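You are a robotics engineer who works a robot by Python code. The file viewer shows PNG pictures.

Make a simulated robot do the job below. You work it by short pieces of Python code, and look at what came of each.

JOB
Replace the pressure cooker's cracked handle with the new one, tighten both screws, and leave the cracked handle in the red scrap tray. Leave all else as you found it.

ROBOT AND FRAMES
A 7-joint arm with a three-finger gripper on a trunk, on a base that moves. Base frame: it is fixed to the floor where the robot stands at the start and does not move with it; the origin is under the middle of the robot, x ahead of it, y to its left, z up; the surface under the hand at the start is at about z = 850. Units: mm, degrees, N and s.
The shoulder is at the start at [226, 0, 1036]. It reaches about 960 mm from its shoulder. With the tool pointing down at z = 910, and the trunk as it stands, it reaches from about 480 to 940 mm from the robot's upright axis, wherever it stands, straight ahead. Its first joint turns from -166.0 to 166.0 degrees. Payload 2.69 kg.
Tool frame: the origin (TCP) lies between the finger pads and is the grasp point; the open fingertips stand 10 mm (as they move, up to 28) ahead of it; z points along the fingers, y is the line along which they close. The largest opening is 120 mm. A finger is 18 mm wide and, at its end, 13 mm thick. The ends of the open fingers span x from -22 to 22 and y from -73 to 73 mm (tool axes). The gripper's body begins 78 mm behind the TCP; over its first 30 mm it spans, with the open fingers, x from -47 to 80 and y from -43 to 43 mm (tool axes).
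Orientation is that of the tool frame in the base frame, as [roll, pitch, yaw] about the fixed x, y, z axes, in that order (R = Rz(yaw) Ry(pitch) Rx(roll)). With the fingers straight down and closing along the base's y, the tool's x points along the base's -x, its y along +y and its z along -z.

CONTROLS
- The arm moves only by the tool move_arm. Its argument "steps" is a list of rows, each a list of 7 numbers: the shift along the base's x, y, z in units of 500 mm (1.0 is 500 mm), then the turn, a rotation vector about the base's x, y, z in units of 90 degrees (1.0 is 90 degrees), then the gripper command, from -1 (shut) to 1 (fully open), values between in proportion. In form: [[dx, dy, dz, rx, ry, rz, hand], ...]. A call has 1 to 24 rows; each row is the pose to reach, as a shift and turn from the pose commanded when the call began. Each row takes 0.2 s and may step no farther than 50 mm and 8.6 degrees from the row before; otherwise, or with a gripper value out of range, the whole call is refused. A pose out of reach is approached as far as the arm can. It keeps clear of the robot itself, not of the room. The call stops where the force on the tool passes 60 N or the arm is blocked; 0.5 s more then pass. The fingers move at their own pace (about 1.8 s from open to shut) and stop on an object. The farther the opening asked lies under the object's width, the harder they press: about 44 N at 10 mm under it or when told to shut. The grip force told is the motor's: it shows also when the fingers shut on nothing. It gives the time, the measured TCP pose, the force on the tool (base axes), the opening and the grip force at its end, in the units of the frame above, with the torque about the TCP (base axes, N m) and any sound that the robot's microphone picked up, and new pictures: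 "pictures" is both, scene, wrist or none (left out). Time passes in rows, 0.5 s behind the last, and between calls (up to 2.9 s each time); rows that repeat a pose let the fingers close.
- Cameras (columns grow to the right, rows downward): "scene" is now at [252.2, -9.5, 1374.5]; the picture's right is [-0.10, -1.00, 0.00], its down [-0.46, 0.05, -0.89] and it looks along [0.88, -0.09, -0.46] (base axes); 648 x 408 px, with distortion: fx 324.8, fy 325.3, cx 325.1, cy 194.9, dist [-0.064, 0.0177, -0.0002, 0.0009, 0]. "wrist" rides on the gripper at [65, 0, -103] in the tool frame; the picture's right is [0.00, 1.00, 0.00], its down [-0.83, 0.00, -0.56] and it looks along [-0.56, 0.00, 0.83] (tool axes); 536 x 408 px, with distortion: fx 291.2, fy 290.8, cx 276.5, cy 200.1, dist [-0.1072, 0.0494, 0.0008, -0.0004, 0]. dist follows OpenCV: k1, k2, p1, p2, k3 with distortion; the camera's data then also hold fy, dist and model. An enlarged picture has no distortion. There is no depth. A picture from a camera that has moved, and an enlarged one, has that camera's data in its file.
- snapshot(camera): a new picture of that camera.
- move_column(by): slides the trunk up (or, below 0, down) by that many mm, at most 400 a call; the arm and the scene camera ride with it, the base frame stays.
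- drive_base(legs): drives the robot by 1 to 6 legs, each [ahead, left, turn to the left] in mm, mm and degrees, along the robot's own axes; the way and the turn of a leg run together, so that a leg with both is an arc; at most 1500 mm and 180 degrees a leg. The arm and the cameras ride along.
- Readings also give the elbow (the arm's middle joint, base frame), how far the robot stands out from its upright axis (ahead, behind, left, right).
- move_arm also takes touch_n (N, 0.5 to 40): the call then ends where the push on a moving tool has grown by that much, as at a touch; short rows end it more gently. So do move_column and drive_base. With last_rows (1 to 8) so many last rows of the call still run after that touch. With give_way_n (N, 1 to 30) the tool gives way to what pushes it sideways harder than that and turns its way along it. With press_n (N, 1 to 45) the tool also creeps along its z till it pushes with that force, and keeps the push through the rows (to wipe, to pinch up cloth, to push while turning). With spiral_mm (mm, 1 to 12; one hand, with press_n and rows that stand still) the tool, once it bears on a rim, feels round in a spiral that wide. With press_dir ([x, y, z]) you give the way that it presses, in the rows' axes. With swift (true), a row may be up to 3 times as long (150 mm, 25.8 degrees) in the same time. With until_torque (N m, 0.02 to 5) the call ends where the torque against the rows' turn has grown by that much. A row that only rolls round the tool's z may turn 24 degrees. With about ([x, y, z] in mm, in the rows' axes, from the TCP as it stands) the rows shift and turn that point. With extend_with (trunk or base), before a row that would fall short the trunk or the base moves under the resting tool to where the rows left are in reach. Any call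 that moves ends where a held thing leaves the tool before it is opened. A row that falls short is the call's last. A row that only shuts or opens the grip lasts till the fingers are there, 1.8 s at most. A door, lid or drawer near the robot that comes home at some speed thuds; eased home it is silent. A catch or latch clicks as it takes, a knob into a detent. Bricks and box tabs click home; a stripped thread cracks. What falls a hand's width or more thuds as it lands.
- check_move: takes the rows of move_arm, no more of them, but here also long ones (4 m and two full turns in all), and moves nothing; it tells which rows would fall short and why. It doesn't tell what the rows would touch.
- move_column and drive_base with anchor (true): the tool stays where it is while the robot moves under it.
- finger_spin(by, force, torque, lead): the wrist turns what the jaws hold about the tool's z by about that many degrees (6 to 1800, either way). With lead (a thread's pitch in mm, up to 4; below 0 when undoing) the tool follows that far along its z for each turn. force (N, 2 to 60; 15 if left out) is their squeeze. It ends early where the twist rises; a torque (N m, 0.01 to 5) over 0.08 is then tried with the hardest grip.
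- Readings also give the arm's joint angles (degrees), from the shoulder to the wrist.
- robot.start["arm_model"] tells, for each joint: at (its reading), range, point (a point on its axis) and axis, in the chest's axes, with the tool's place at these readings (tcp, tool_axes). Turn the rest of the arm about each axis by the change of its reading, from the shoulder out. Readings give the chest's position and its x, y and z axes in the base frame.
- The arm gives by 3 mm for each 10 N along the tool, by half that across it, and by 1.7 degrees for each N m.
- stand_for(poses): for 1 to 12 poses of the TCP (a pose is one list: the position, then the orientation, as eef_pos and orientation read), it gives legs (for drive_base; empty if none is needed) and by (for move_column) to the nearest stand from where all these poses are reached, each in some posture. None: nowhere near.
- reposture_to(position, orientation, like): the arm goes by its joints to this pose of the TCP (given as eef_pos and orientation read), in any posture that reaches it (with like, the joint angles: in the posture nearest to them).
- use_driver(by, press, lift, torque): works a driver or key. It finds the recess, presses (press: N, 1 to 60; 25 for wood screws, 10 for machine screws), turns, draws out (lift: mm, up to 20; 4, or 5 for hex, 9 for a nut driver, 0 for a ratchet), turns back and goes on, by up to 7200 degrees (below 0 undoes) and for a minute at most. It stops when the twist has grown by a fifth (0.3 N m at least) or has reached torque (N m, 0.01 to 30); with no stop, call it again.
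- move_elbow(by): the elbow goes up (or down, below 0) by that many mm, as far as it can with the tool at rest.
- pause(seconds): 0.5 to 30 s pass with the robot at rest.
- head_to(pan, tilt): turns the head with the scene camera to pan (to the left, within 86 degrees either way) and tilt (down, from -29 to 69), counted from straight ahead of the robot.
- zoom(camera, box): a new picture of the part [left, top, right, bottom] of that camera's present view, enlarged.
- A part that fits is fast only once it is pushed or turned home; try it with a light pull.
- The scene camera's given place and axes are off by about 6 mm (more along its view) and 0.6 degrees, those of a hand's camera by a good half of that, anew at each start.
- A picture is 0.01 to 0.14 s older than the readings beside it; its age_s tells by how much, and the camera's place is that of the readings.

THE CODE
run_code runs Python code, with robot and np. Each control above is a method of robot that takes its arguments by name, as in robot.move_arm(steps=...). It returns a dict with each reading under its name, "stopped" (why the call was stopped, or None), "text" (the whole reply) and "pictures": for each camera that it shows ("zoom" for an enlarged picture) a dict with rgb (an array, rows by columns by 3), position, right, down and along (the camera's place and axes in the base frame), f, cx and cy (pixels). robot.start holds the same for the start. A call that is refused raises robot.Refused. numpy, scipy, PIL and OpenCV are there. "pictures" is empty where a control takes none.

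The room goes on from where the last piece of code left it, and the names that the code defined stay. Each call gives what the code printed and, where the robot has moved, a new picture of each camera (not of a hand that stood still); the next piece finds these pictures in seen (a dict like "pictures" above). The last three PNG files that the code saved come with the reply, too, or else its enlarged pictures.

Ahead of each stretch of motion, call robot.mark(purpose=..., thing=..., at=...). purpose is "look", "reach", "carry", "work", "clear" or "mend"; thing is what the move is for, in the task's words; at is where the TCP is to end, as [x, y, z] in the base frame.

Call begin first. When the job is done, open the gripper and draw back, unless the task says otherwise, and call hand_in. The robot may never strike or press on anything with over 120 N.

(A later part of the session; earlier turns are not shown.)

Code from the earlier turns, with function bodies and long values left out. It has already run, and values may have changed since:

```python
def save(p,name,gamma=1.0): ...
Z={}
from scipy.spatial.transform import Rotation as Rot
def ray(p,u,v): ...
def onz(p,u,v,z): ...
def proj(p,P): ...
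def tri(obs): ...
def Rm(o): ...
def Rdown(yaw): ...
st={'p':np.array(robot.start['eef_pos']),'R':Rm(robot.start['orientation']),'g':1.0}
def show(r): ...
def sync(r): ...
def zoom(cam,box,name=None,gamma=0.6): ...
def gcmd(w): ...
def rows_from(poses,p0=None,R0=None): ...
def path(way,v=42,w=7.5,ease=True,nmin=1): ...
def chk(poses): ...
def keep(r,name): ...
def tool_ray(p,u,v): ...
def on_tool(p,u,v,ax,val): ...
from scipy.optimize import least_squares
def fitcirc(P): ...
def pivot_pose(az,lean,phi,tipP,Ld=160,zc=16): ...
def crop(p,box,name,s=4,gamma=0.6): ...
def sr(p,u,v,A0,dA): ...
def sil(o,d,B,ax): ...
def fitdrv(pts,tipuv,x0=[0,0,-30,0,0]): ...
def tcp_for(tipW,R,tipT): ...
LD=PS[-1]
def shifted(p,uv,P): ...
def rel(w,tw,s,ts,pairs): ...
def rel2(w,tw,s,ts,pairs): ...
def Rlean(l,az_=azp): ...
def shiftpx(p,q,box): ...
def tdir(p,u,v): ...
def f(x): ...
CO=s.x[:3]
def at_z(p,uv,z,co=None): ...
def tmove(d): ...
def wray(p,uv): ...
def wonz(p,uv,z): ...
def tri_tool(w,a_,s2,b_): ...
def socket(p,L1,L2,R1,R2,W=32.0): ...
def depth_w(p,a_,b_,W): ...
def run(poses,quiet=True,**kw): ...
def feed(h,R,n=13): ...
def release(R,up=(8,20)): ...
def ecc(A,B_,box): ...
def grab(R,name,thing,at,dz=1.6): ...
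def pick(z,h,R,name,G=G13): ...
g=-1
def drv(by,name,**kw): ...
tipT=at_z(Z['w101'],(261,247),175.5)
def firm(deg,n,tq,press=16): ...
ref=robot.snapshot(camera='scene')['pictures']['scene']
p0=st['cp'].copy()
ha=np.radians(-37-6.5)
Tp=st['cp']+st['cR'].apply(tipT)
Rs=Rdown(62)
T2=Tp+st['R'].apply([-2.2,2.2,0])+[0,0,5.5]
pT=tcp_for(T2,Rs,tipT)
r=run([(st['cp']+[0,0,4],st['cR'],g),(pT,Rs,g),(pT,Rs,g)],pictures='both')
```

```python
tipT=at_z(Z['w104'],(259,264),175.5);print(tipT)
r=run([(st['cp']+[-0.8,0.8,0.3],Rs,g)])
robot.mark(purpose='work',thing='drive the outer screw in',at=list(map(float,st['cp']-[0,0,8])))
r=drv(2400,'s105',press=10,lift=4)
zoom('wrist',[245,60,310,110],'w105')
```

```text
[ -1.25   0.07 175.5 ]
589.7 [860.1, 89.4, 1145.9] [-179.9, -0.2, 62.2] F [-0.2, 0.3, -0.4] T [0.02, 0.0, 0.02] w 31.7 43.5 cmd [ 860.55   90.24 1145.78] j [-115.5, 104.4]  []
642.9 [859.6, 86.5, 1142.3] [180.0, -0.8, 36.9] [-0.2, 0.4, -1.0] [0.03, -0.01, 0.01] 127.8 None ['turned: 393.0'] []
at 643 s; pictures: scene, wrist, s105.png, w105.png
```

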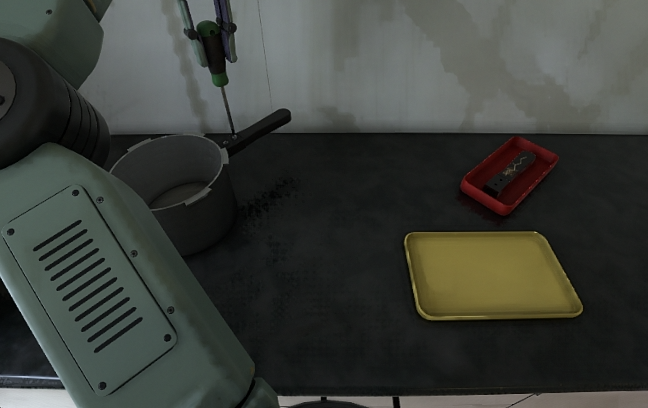

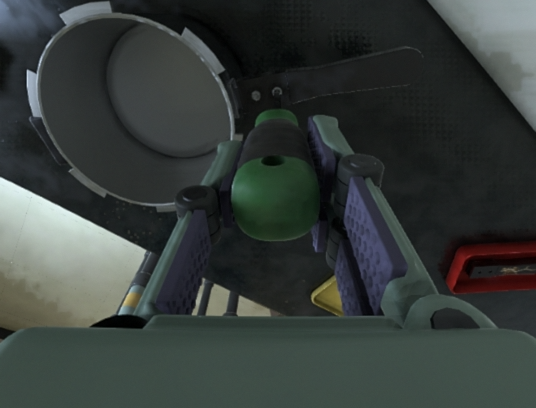

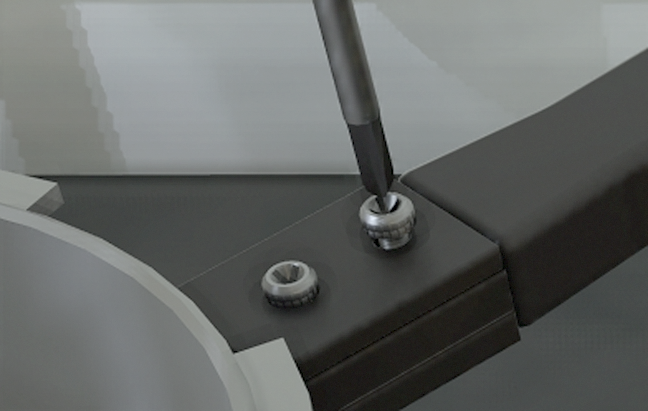

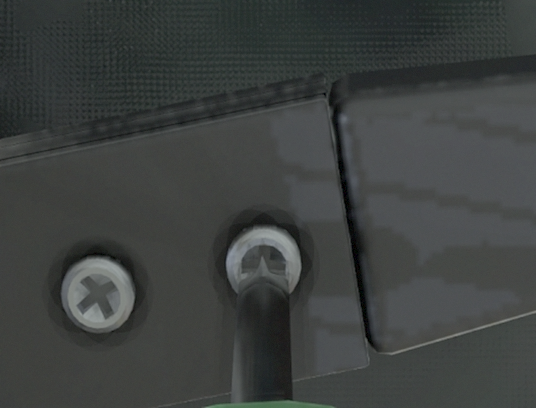

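```python
r=drv(2000,'s106',press=11,lift=4)
if not r['stopped']:
    r=drv(1200,'s107',press=12,lift=4)
zoom('wrist',[245,60,310,110],'w107')
```

```text
690.0 [858.0, 87.4, 1139.9] [-180.0, -1.2, 57.4] [-0.7, 0.1, -0.8] [0.0, 0.02, 0.03] 107.3 None ['turned: 912.0'] []
727.9 [853.8, 85.6, 1133.7] [-179.3, -0.6, 55.2] [-0.9, 0.8, 1.5] [0.1, 0.14, -0.03] 108.1 the bit has left its recess ['turned: 594.0', 'stopped: the bit has left its recess'] []
at 728 s; pictures: scene, wrist, s106.png, s107.png, w107.png
```

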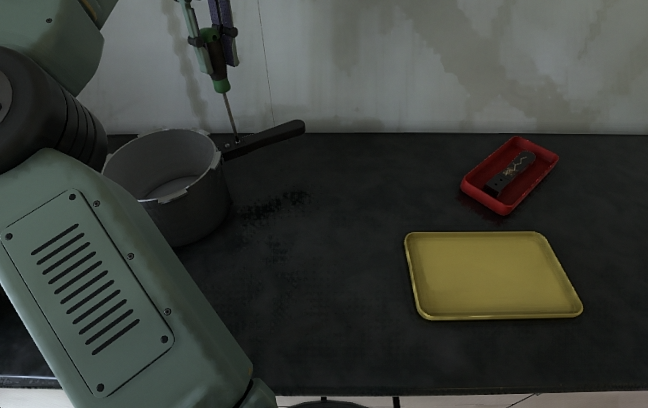

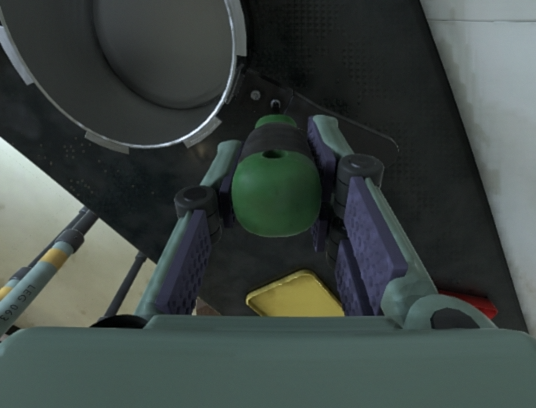

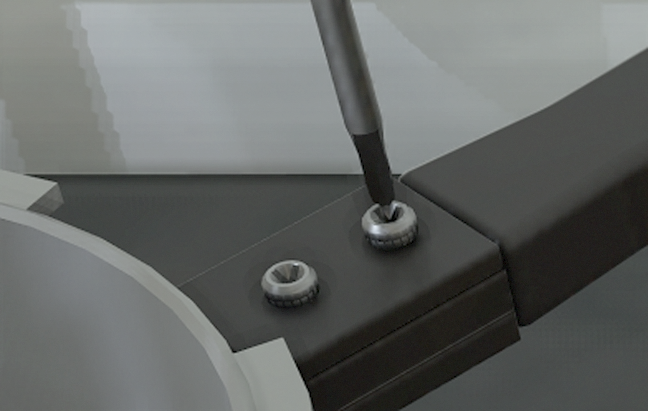

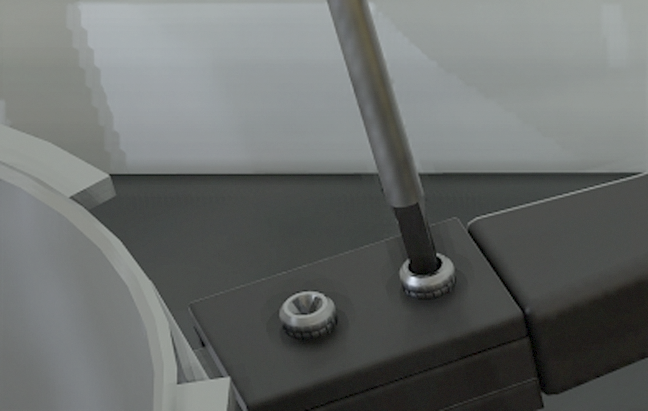

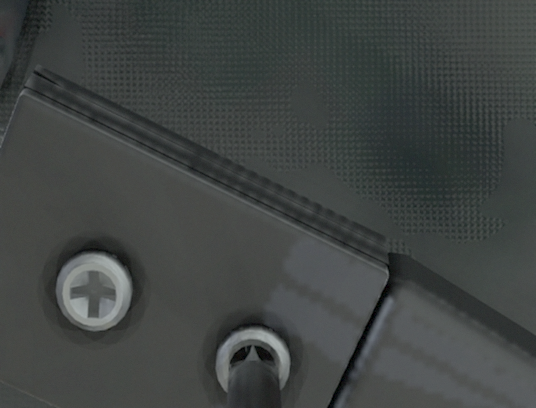

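```python
zoom('wrist',[220,70,340,245],'w108')
zoom('wrist',[245,80,310,140],'w108t')
zoom('wrist',[0,0,270,200],'w108p')
```

```text
at 728 s; pictures: w108.png, w108t.png, w108p.png
```

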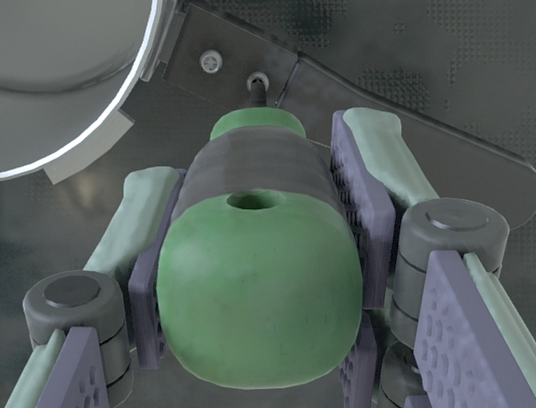

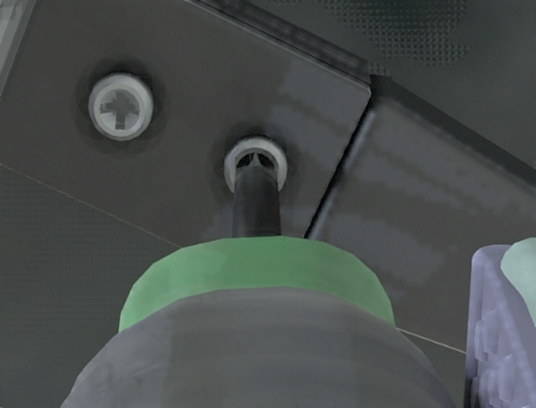

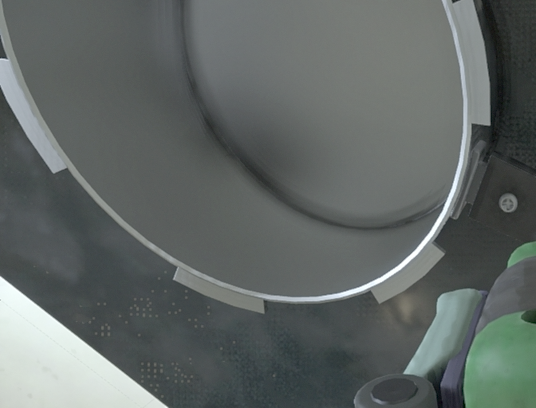

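```python
def fitdrv2(pts,tipuv,x0=[1,-1,-26,-0.03,0.003]):
    rays=[(CO,tdir(*q)) for q in pts];td=tdir(*tipuv)
    def f(x):
        B=x[:3];ax=np.array([x[3],x[4],1]);ax/=np.linalg.norm(ax)
        return np.r_[[sil(o,d,B,ax) for o,d in rays],2*np.cross(B+LD*ax-CO,td)]
    s=least_squares(f,x0,x_scale=[1,1,1,.01,.01],diff_step=1e-3);x=s.x
    ax=np.array([x[3],x[4],1]);ax/=np.linalg.norm(ax)
    print('butt',x[:3],'tip',x[:3]+LD*ax,'tilt',np.degrees(x[3:]),'rms',np.sqrt(np.mean(s.fun**2)));return x[:3],ax
w,wt=Z['w13'],Z['w13t']
fitdrv2([(w,154,315),(w,164,365),(w,195,398),(w,322,398),(w,350,362),(w,360,315),(w,168,247),(w,344,247),(w,189,175),(w,325,175),(wt,121,340),(wt,145,275),(wt,200,242),(wt,262,236),(wt,325,244),(wt,378,280),(wt,400,345)],(wt,264,102))
w,wt=Z['w108'],Z['w108t']
B,ax=fitdrv2([(w,157,290),(w,167,343),(w,200,378),(w,260,390),(w,320,377),(w,352,340),(w,362,290),(w,171,228),(w,346,228),(w,192,162),(w,326,162),(wt,119,325),(wt,142,276),(wt,195,245),(wt,260,236),(wt,320,243),(wt,372,274),(wt,395,322)],(wt,256,163))
i_=at_z(wt,(121,107),173.5);o_=at_z(wt,(256,166),173.5);print(i_,o_,np.linalg.norm(i_-o_))
P,R=wt['eef'];Iw=P+R.apply(i_);Ow=P+R.apply(o_);hd=(Ow-Iw);haz=np.degrees(np.arctan2(hd[1],hd[0]));print(Iw,Ow,haz)
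print(fitcirc([wonz(Z['w108p'],uv,972) for uv in [(5,20),(30,100),(80,178),(180,258),(280,297),(370,286),(435,222),(463,130),(450,25)]]))
print('driver dir in world',R.apply(ax))
```

```text
butt [  0.13  -0.43 -26.35] tip [  0.49   0.51 177.16] tilt [0.1  0.27] rms 0.5590751708349379
butt [  7.56   0.11 -29.32] tip [-11.78  -0.58 173.28] tilt [-5.47 -0.2 ] rms 0.6127182688359085
[ -3.92 -19.72 173.5 ] [-12.14  -0.6  173.5 ] 20.813122169476856
[834.66  96.34 960.42] [845.67  78.68 960.1 ] -58.060096202104745
(array([771.4 , 200.29,  94.64]), np.float64(2.417583913995628))
driver dir in world [-0.06 -0.06 -1.  ]
at 728 s; pictures: none, as the robot has not moved
```

```python
tipT=B+LD*ax;axT=ax.copy()
def upright(R):
    d=R.apply(axT);v=np.cross(d,[0,0,-1]);return Rot.from_rotvec(v/np.linalg.norm(v)*np.arcsin(np.linalg.norm(v)))*R
Tp=st['cp']+st['cR'].apply(tipT);R0=upright(st['cR'])
def about(Tp,R): return (np.array(Tp)-R.apply(tipT),R,-1)
Rz=lambda a:Rot.from_euler('z',a,degrees=True)
pp=[about(Tp+[0,0,4],st['cR']),about(Tp+[0,0,8],st['cR']),about(Tp+[0,0,8],R0)]+[about(Tp+[0,0,8],Rz(a_)*R0) for a_ in np.linspace(8,89,12)]+[about(Tp+[0,0,6.5],Rz(89)*R0)]*2
chk(pp)
robot.mark(purpose='work',thing='tighten the outer screw',at=list(map(float,pp[-1][0]-[0,0,6])))
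r=run(pp,pictures='both')
zoom('wrist',[245,75,310,125],'w109')
zoom('scene',[212,120,254,156],'s109')
```

```text
every row is in reach
731.4 [848.7, 75.1, 1141.1] [179.5, -5.6, 144.1] F [0.8, -0.5, 0.1] T [0.0, 0.0, 0.02] w 31.7 43.6 cmd [ 849.74   76.18 1140.44] j [-114.7, 22.1]  []
at 731 s; pictures: scene, wrist, w109.png, s109.png
```

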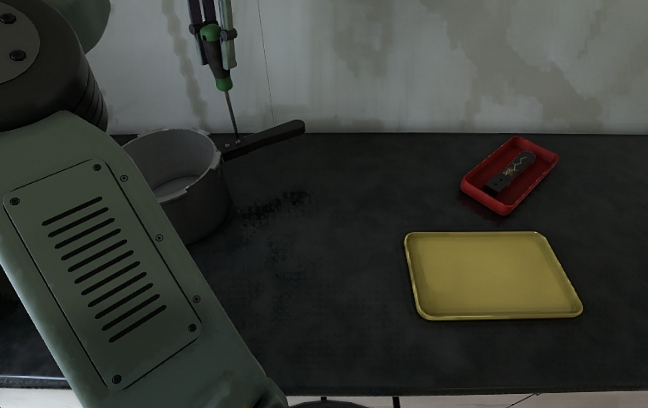

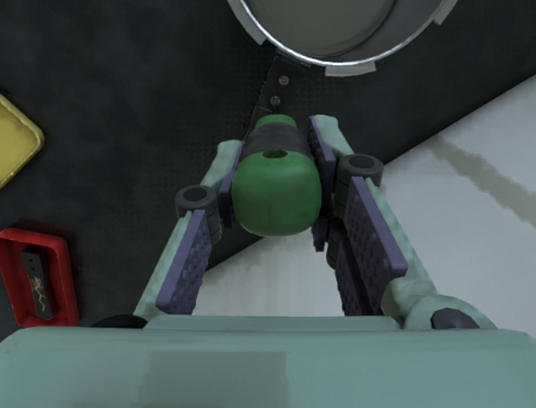

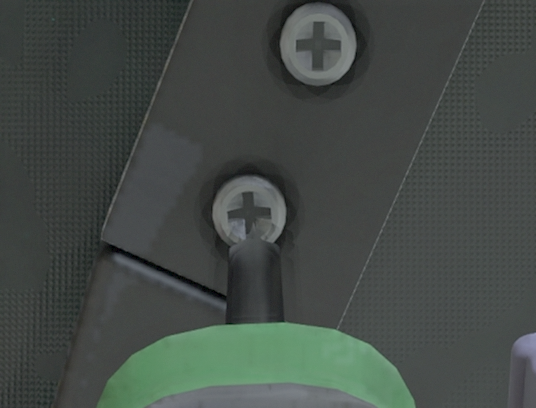

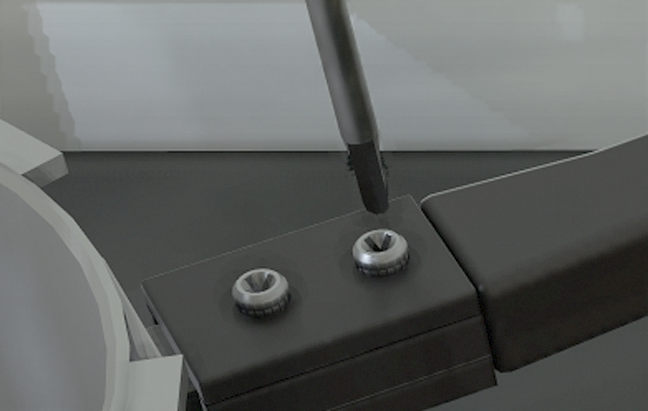

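```python
Tp=st['cp']+st['cR'].apply(tipT)+[-1.2,0.3,0];R1=st['cR']
r=run([about(Tp-[0,0,1],R1),about(Tp-[0,0,2],R1),about(Tp-[0,0,3],R1)]+[about(Tp-[0,0,s],R1) for s in (4,5,6,7,8,9,10)],touch_n=5,pictures='both')
zoom('wrist',[245,75,310,125],'w110')
zoom('scene',[212,120,254,156],'s110')
```

```text
733.9 [848.0, 76.1, 1133.2] [179.6, -5.6, 144.1] F [0.8, 0.5, -0.1] T [0.01, -0.03, 0.02] w 31.7 43.9 cmd [ 848.54   76.48 1133.2 ] j [-114.1, 21.4] stopped in row 10: the force on the tool changed by as much as was ask []
at 734 s; pictures: scene, wrist, w110.png, s110.png
```

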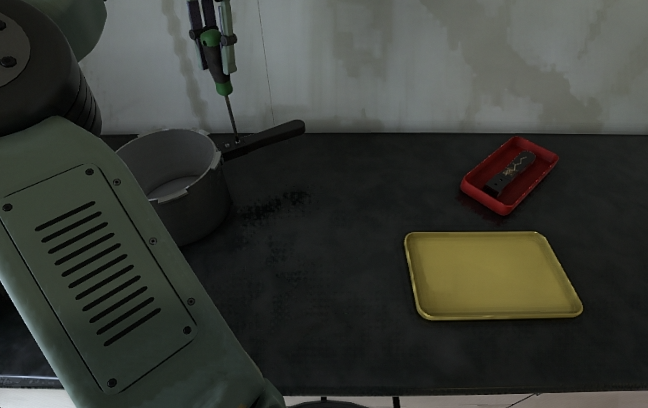

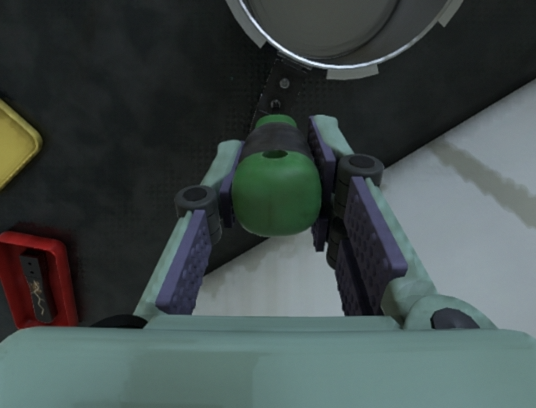

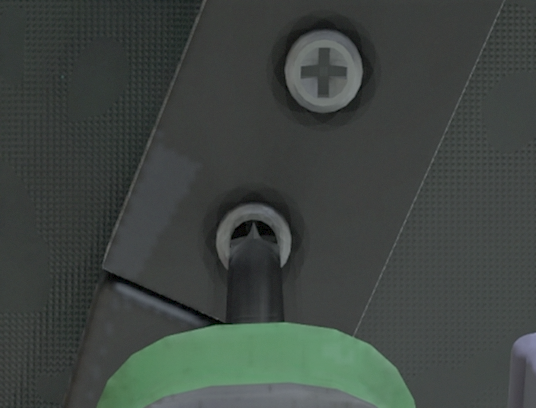

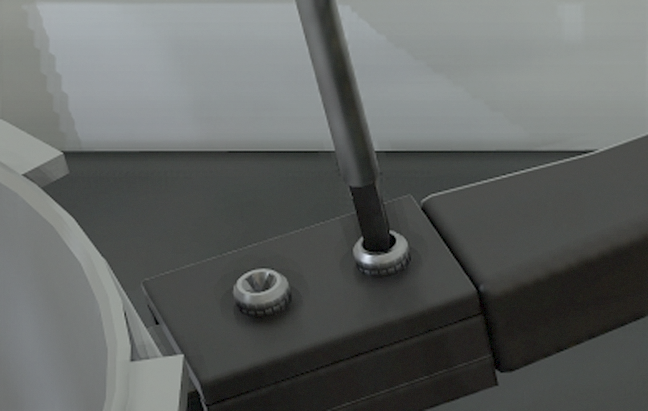

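```python
Tb=st['cp']+st['cR'].apply(tipT);R1=st['cR'];lat=np.array([np.cos(np.radians(32)),np.sin(np.radians(32)),0])
def turn(a0,a1,dz,dl0,dl1,step=4,**kw):
    n=max(1,int(np.ceil((a1-a0)/step)))
    pp=[about(Tb-[0,0,dz]+lat*dl0,Rz(-a0)*R1)]+[about(Tb-[0,0,dz]+lat*(dl0+(dl1-dl0)*k/n),Rz(-(a0+(a1-a0)*k/n))*R1) for k in range(1,n+1)]
    pp+=[pp[-1]]*2
    r=run(pp,pictures='scene',**kw);print('   mean',r.get('mean force'),'pot end shift',ecc(ref,r['pictures']['scene'],[280,112,310,140])[0]-ecc(ref,r['pictures']['scene'],[455,130,565,220])[0]);return r
ref=robot.snapshot(camera='scene')['pictures']['scene']
r=turn(0,20,2.8,0.5,2.5,until_torque=0.5)
zoom('wrist',[245,75,310,125],'w111')
```

```text
736.4 [847.1, 76.2, 1133.3] [-179.8, -5.5, 124.6] F [-2.6, -1.9, -0.3] T [-0.22, 0.44, 0.28] w 31.7 43.7 cmd [ 849.48   76.66 1130.4 ] j [-114.8, 39.4]  []
   mean [-2.64, -0.75, -0.04] pot end shift [-0.03  0.07]
at 736 s; pictures: scene, wrist, w111.png
```

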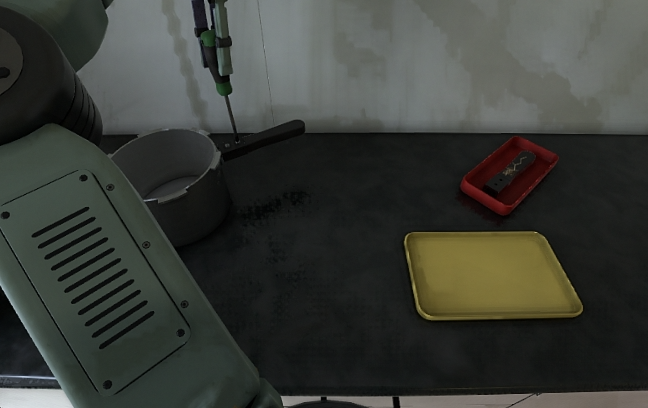

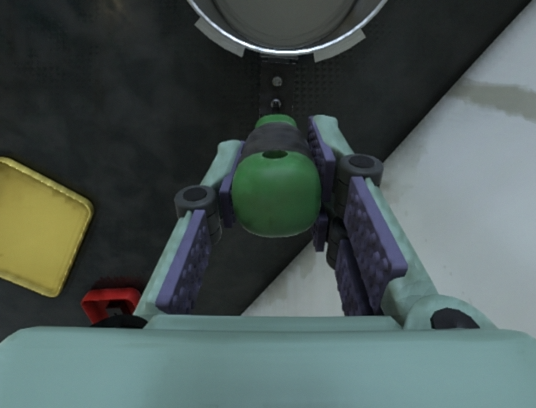

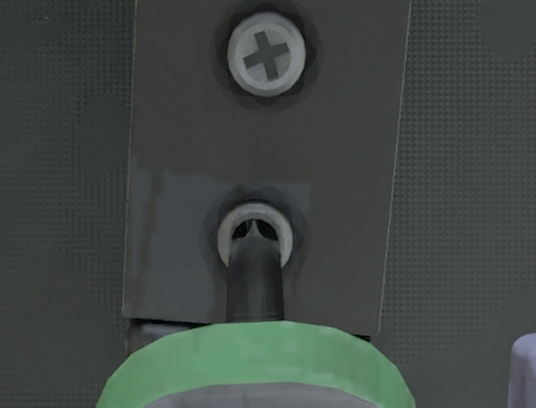

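```python
r=turn(20,44,3.8,2.5,2.5,until_torque=0.25)
zoom('wrist',[245,75,310,125],'w112')
```

```text
738.7 [847.0, 75.1, 1133.6] [-179.7, -5.4, 100.6] F [-2.9, -1.3, 3.0] T [-0.19, 0.36, 0.13] w 31.7 44.3 cmd [ 847.65   75.91 1129.4 ] j [-113.9, 61.9]  []
   mean [-1.78, -1.19, 2.75] pot end shift [0.09 0.09]
at 739 s; pictures: scene, wrist, w112.png
```

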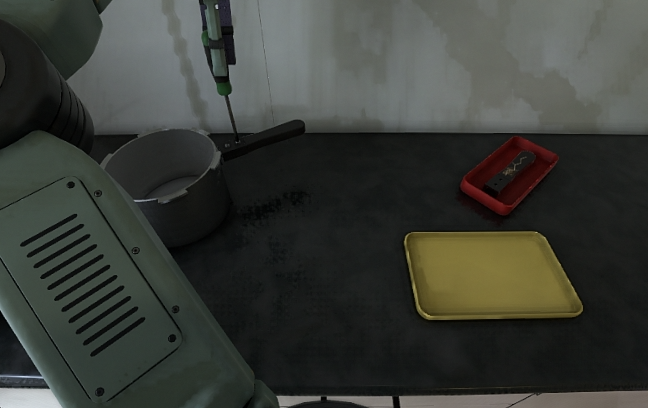

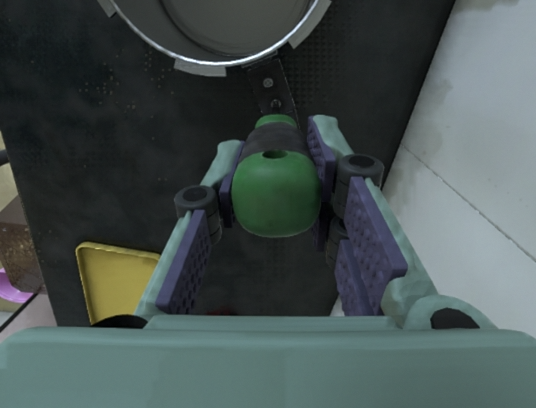

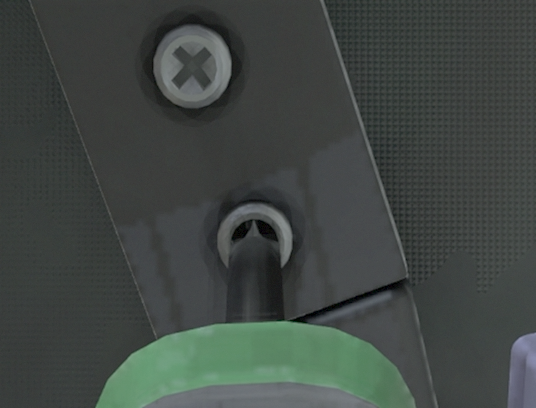

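```python
print(r['text']);print(r.keys())
zoom('scene',[212,120,254,156],'s112')
zoom('scene',[228,132,246,150],'s112b')
zoom('wrist',[262,92,290,118],'w112b')
```

```text
t: 738.7
eef_pos: [847.0, 75.1, 1133.6]
orientation: [-179.7, -5.4, 100.6]
ft_force: [-2.9, -1.3, 3.0]
mean force: [-1.78, -1.19, 2.75]
wrist_torque: [-0.19, 0.36, 0.13]
grip_width: 31.7
grip_force: 44.3
joint angles: [-52.8, 120.1, 79.4, 64.8, -109.5, -113.9, 61.9]
elbow: [531.6, 133.9, 1228.7]
joints allow a turn about the tool's z of: [110.0, -230.0]
trunk travel left (down, up): [-616.0, -2.0]
robot x, y, heading: [90.1, -90.7, -0.0]
stands out: [809.0, 306.0, 306.0, 306.0]
chest position: [215.7, -89.4, 1038.2]
chest axes: [[1.0, -0.0001, 0.0003], [0.0001, 1.0, 0.0002], [-0.0003, -0.0002, 1.0]]
head pan, tilt: [0.0, 46.1]
dict_keys(['stopped', 'text', 't', 'eef_pos', 'orientation', 'ft_force', 'mean force', 'wrist_torque', 'grip_width', 'grip_force', 'joint angles', 'elbow', "joints allow a turn about the tool's z of", 'trunk travel left (down, up)', 'robot x, y, heading', 'stands out', 'chest position', 'chest axes', 'head pan, tilt', 'pictures'])
at 739 s; pictures: s112.png, s112b.png, w112b.png
```

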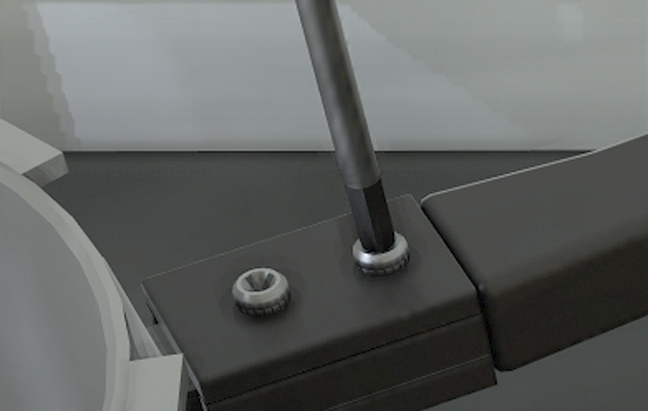

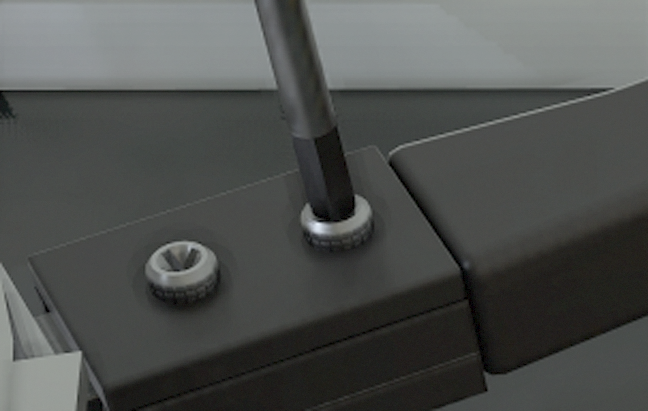

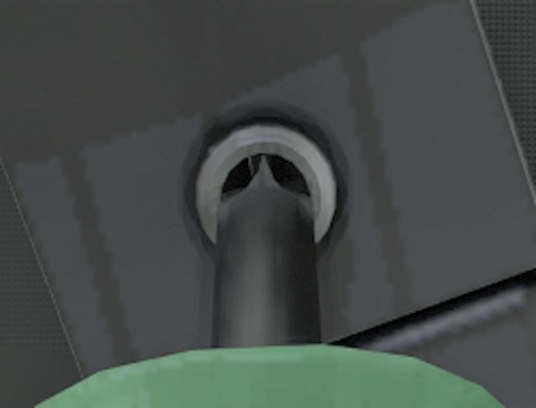

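```python
r=turn(44,80,3.8,2.5,2.0,step=3,until_torque=0.4)
print(r['stopped'])
zoom('wrist',[245,75,310,125],'w113')
```

```text
742.6 [844.5, 76.2, 1132.6] [179.5, -5.2, 65.1] F [-1.6, -1.2, 2.8] T [-0.14, 0.19, 0.33] w 31.7 43.2 cmd [ 844.32   76.05 1129.4 ] j [-112.2, 94.8]  []
   mean [-1.38, -1.33, 2.99] pot end shift [-0.01  0.07]
None
at 743 s; pictures: scene, wrist, w113.png
```

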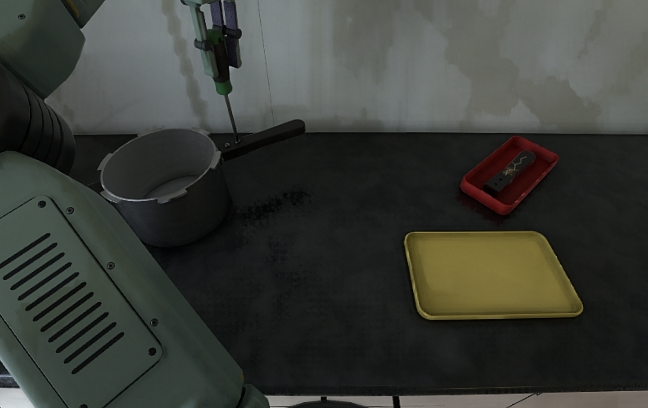

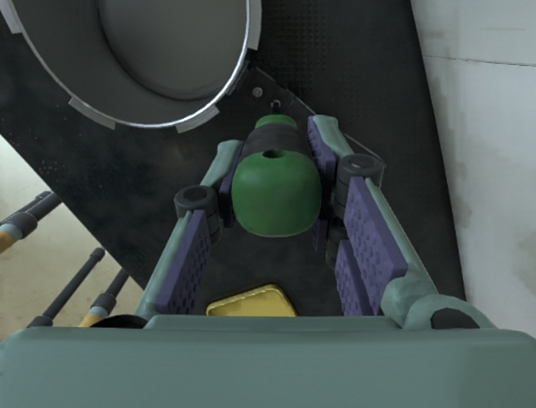

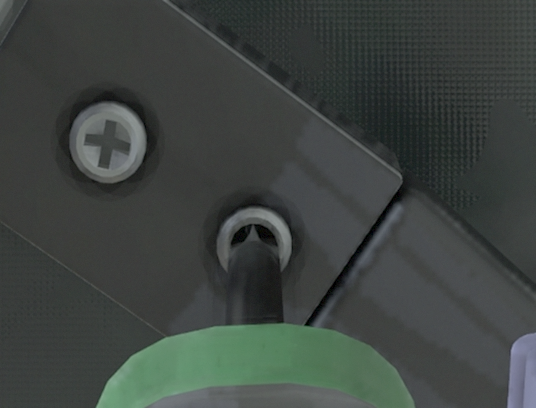

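```python
r=run([about(Tb-[0,0,3.6]+lat*1.8,Rz(-77.5)*R1)])
a0=77.5;pp=[about(Tb-[0,0,3.6]+lat*1.8,Rz(-(a0+2*k))*R1) for k in range(1,21)]
y0=r['orientation'][2]
r=run(pp,pictures='scene',until_torque=0.46);print(r['stopped'],'turned',y0-r['orientation'][2],'pot',ecc(ref,r['pictures']['scene'],[280,112,310,140])[0]-ecc(ref,r['pictures']['scene'],[455,130,565,220])[0])
zoom('wrist',[245,75,310,125],'w114')
```

```text
743.1 [844.8, 75.0, 1134.0] [179.9, -5.6, 66.3] F [-1.3, -0.3, 2.0] T [0.02, 0.17, 0.03] w 31.7 43.7 cmd [ 844.34   75.86 1129.6 ] j [-112.5, 93.6]  []
744.1 [843.8, 75.3, 1132.9] [179.9, -5.0, 63.6] F [-2.8, -1.1, -0.6] T [-0.08, 0.13, 0.03] w 31.7 44.0 cmd [ 843.8   75.3 1132.9] j [-113.0, 96.2] stopped in row 4: the torque grew by the amount asked; the commanded p []
stopped in row 4: the torque grew by the amount asked; the commanded pose is now the measured one turned 2.6999999999999957 pot [0.77 0.87]
at 744 s; pictures: scene, wrist, w114.png
```

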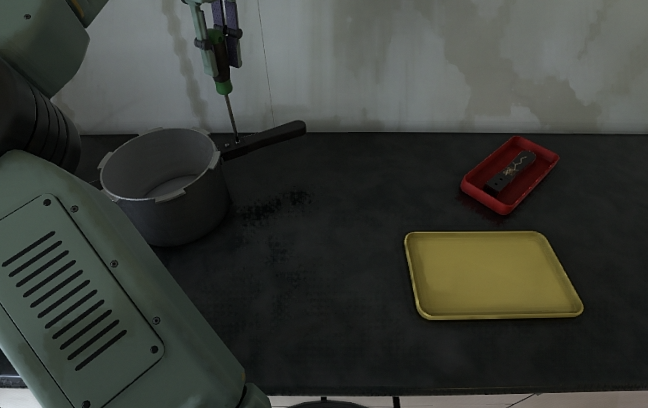

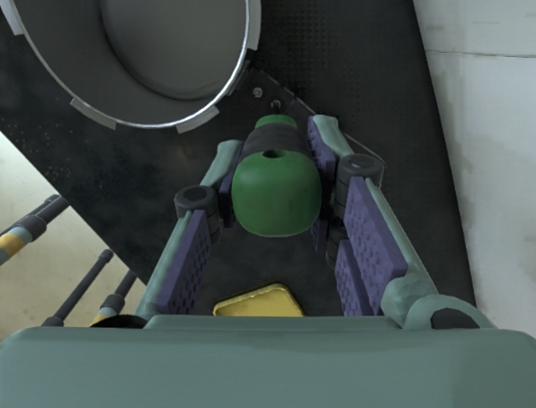

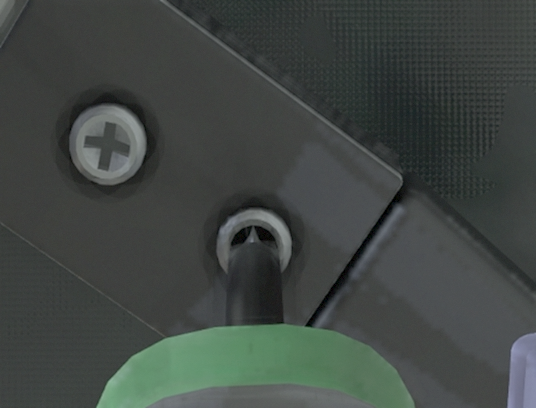

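```python
w=Z['w114'];i_=at_z(w,(107,145),172.8);o_=at_z(w,(254,247),172.8);print(i_-o_,np.linalg.norm(i_-o_))
dI=st['R'].apply(i_-o_);dI[2]=0
Tp=st['cp']+st['cR'].apply(tipT);Rc=st['cR'];R0=upright(Rc)
pp=[about(Tp+[0,0,4],Rc),about(Tp+[0,0,9],R0)]+[about(Tp+[0,0,9]+dI*k/10,Rz(8.2*k)*R0) for k in range(1,11)]+[about(Tp+[0,0,6.5]+dI,Rz(82)*R0)]*2
robot.mark(purpose='reach',thing='inner screw',at=list(map(float,pp[-1][0])))
r=run(pp,pictures='both')
zoom('wrist',[245,75,310,125],'w115')
zoom('scene',[208,120,250,156],'s115')
```

```text
[ 11.86 -17.34   0.  ] 21.00808671655053
747.2 [840.6, 95.9, 1141.3] [179.7, -5.5, 145.6] F [0.7, -0.7, -0.9] T [0.0, 0.01, -0.01] w 31.7 43.8 cmd [ 838.68   94.05 1139.37] j [-115.4, 22.2]  []
at 747 s; pictures: scene, wrist, w115.png, s115.png
```

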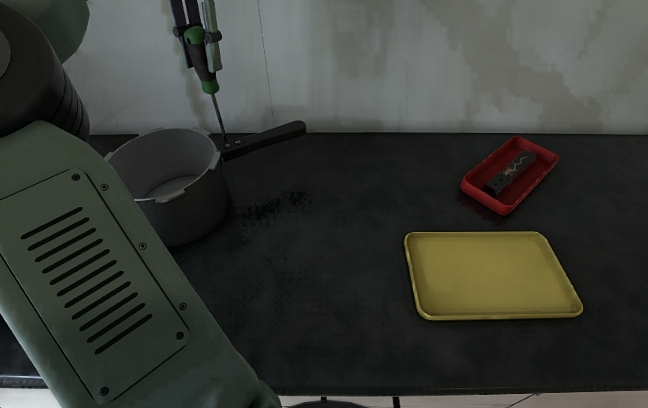

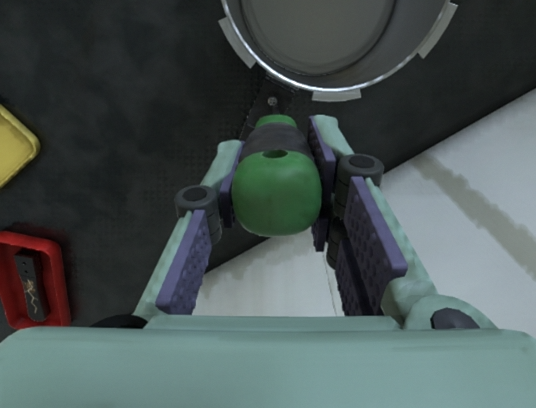

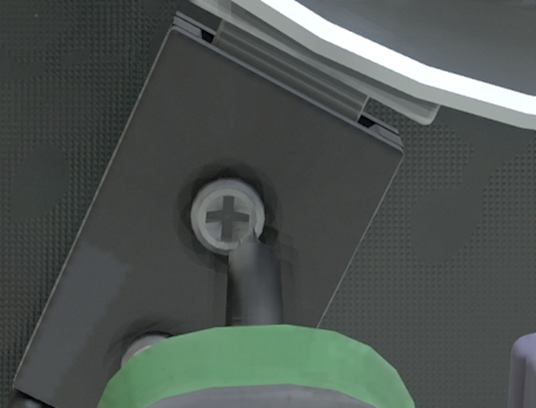

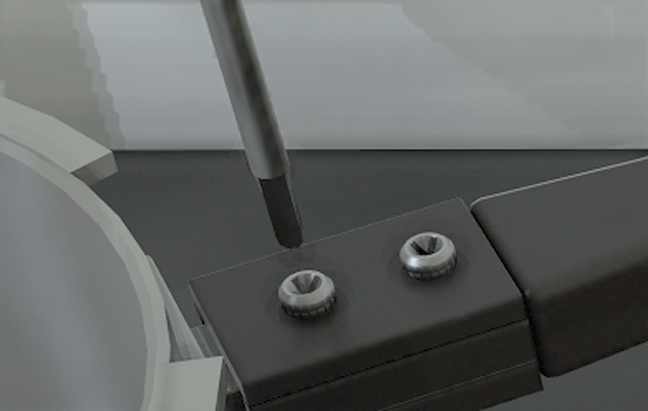

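```python
Tp=st['cp']+st['cR'].apply(tipT);d=st['R'].apply([0.3,-3.25,0]);d[2]=0;Tp=Tp+d;R1=Rz(-2)*st['cR']
r=run([about(Tp-[0,0,0.5],R1),about(Tp-[0,0,1.5],R1),about(Tp-[0,0,2.5],R1)]+[about(Tp-[0,0,s],R1) for s in (4,5,6,7,8,9,10,11,12)],touch_n=5,pictures='both')
zoom('wrist',[245,75,310,125],'w116')
zoom('scene',[208,120,250,156],'s116')
```

```text
749.4 [836.6, 93.2, 1136.5] [179.6, -5.6, 143.8] F [0.4, 0.0, -1.7] T [0.0, -0.02, 0.02] w 31.7 43.4 cmd [ 836.5   91.4 1136.5] j [-114.9, 22.6] stopped in row 9: the force on the tool changed by as much as was aske []
at 749 s; pictures: scene, wrist, w116.png, s116.png
```

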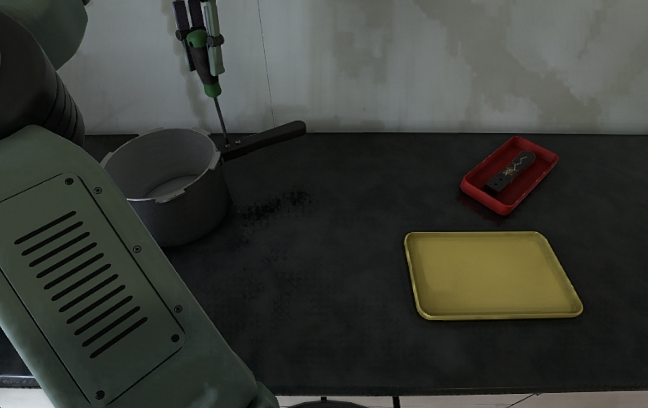

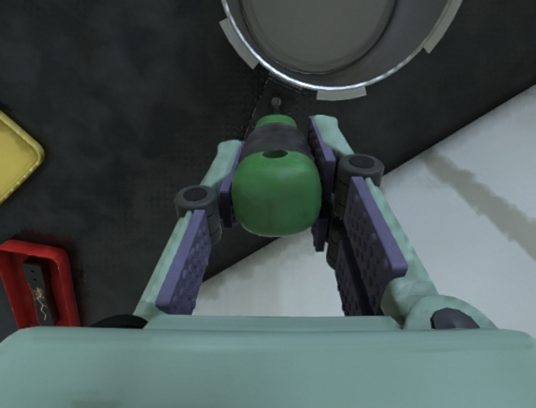

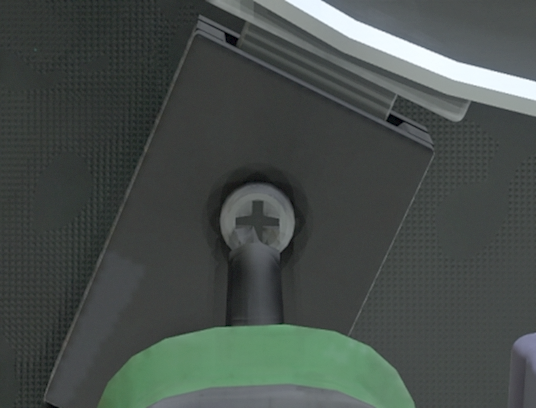

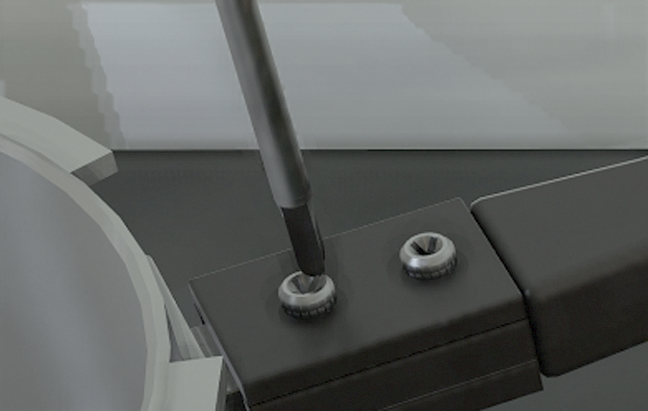

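```python
Tp=st['cp']+st['cR'].apply(tipT);d=st['R'].apply([2.2,0.35,0]);d[2]=0;Tp=Tp+d
r=run([about(Tp-d*0.5+[0,0,0.8],R1),about(Tp+[0,0,0.8],R1),about(Tp,R1)]+[about(Tp-[0,0,s],R1) for s in (1,2,3,4,5,6,7,8)],touch_n=5,pictures='both')
zoom('wrist',[245,75,310,125],'w117')
zoom('scene',[208,120,250,156],'s117')
```

```text
752.1 [835.9, 95.4, 1132.9] [179.7, -5.6, 143.8] F [-0.3, -0.3, -0.9] T [-0.04, -0.01, 0.04] w 31.7 43.7 cmd [ 834.94   92.98 1132.9 ] j [-114.9, 22.4] stopped in row 11: the force on the tool changed by as much as was ask []
at 752 s; pictures: scene, wrist, w117.png, s117.png
```

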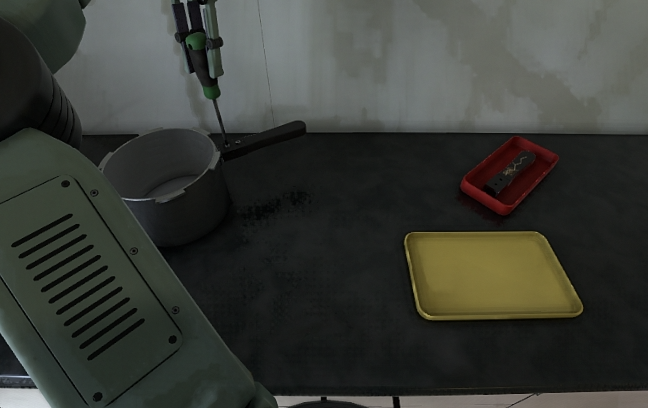

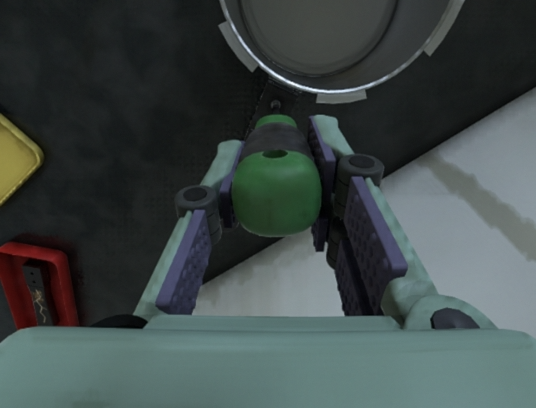

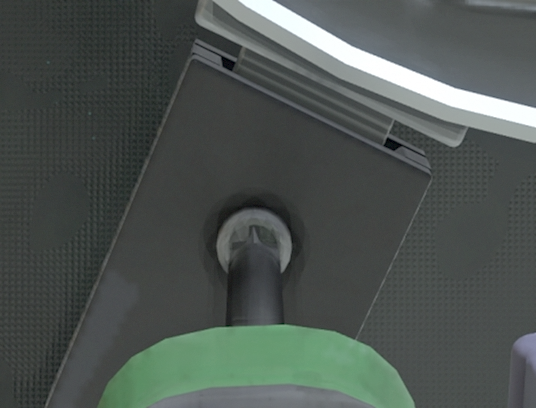

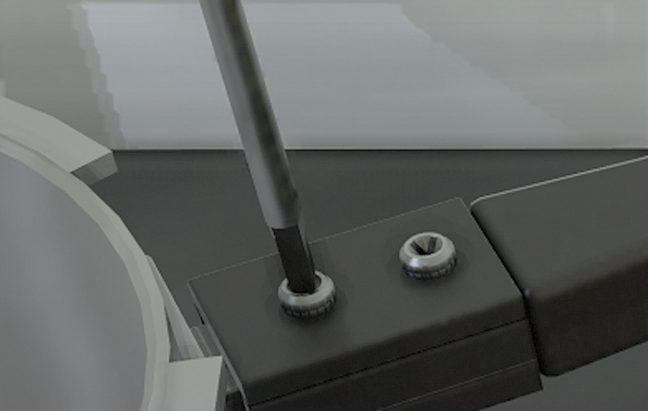

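```python
Tb=st['cp']+st['cR'].apply(tipT)
robot.mark(purpose='work',thing='tighten the inner screw',at=list(map(float,st['cp'])))
ref=robot.snapshot(camera='scene')['pictures']['scene']
r=run([about(Tb-[0,0,2]+lat*1.2,R1),about(Tb-[0,0,3.6]+lat*2.2,R1)])
y0=r['orientation'][2]
pp=[about(Tb-[0,0,3.6]+lat*2.2,Rz(-2.5*k)*R1) for k in range(1,23)]
r=run(pp,pictures='scene',until_torque=0.48);print(r['stopped'],'turned',y0-r['orientation'][2],'pot',ecc(ref,r['pictures']['scene'],[280,112,310,140])[0]-ecc(ref,r['pictures']['scene'],[455,130,565,220])[0])
print(r['text'])
zoom('wrist',[245,75,310,125],'w118')
```

```text
752.7 [836.7, 95.3, 1132.4] [-179.8, -5.7, 143.6] F [-1.5, -0.9, 3.1] T [-0.12, 0.32, -0.01] w 31.7 44.0 cmd [ 836.8    94.15 1129.3 ] j [-115.3, 22.9]  []
758.4 [832.7, 93.9, 1133.9] [179.5, -5.0, 89.4] F [0.3, 0.5, 2.8] T [-0.14, 0.02, 0.41] w 31.7 43.4 cmd [ 832.87   92.22 1129.3 ] j [-113.8, 72.3]  []
None turned 54.19999999999999 pot [0.25 0.11]
t: 758.4
eef_pos: [832.7, 93.9, 1133.9]
orientation: [179.5, -5.0, 89.4]
ft_force: [0.3, 0.5, 2.8]
wrist_torque: [-0.14, 0.02, 0.41]
grip_width: 31.7
grip_force: 43.4
joint angles: [-57.8, 117.9, 74.3, 69.7, -107.2, -113.8, 72.3]
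elbow: [510.5, 156.3, 1213.2]
joints allow a turn about the tool's z of: [100.0, -240.0]
trunk travel left (down, up): [-615.0, -2.0]
robot x, y, heading: [90.1, -90.7, -0.0]
stands out: [786.0, 306.0, 318.0, 306.0]
chest position: [216.2, -90.9, 1039.5]
chest axes: [[1.0, -0.0001, 0.0004], [0.0001, 1.0, 0.0], [-0.0004, 0.0, 1.0]]
head pan, tilt: [0.0, 46.1]
at 758 s; pictures: scene, wrist, w118.png
```

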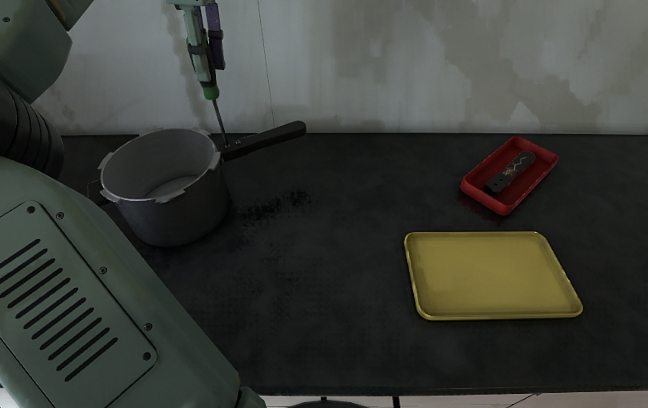

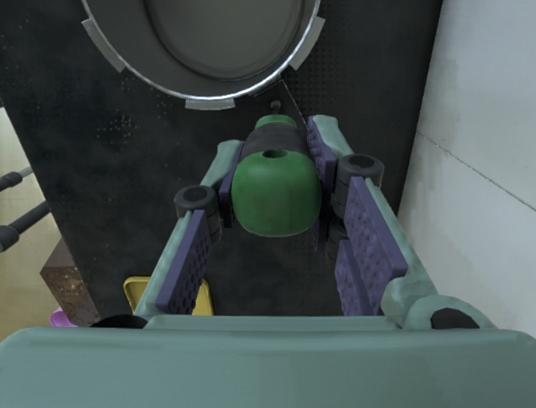

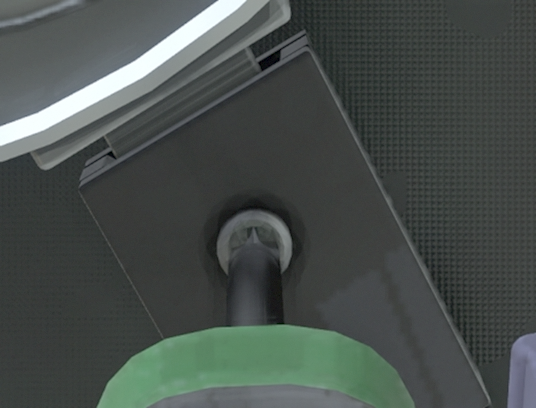

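```python
r=run([about(Tb-[0,0,3.6]+lat*2.6,Rz(-52.5)*R1)])
y0=r['orientation'][2]
pp=[about(Tb-[0,0,3.6]+lat*2.6,Rz(-52.5-2*k)*R1) for k in range(1,17)]
r=run(pp,pictures='scene',until_torque=0.46);print(r['stopped'],'turned',y0-r['orientation'][2],'pot',ecc(ref,r['pictures']['scene'],[280,112,310,140])[0]-ecc(ref,r['pictures']['scene'],[455,130,565,220])[0])
print(r['text'])
zoom('wrist',[245,75,310,125],'w119')
```

```text
758.9 [832.7, 94.5, 1132.8] [179.7, -5.1, 91.1] F [-0.3, -0.4, 2.4] T [-0.13, 0.11, -0.03] w 31.7 43.6 cmd [ 833.41   92.44 1129.3 ] j [-113.6, 71.3]  []
760.1 [832.5, 94.0, 1132.8] [179.8, -5.3, 87.3] F [-0.7, -0.7, 1.2] T [-0.08, 0.1, 0.04] w 31.7 44.1 cmd [ 832.5   94.  1132.8] j [-113.9, 74.8] stopped in row 4: the torque grew by the amount asked; the commanded p []
stopped in row 4: the torque grew by the amount asked; the commanded pose is now the measured one turned 3.799999999999997 pot [0.31 0.45]
t: 760.1
eef_pos: [832.5, 94.0, 1132.8]
orientation: [179.8, -5.3, 87.3]
ft_force: [-0.7, -0.7, 1.2]
wrist_torque: [-0.08, 0.1, 0.04]
grip_width: 31.7
grip_force: 44.1
joint angles: [-57.5, 118.2, 74.8, 69.1, -107.4, -113.9, 74.8]
elbow: [512.7, 154.6, 1218.3]
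joints allow a turn about the tool's z of: [90.0, -250.0]
trunk travel left (down, up): [-615.0, -2.0]
robot x, y, heading: [90.1, -90.7, -0.0]
stands out: [788.0, 306.0, 317.0, 306.0]
chest position: [216.4, -90.9, 1038.5]
chest axes: [[1.0, -0.0001, 0.0001], [0.0001, 1.0, 0.0], [-0.0001, 0.0, 1.0]]
head pan, tilt: [0.0, 46.1]
stopped in row 4: the torque grew by the amount asked; the commanded pose is now the measured one
at 760 s; pictures: scene, wrist, w119.png
```

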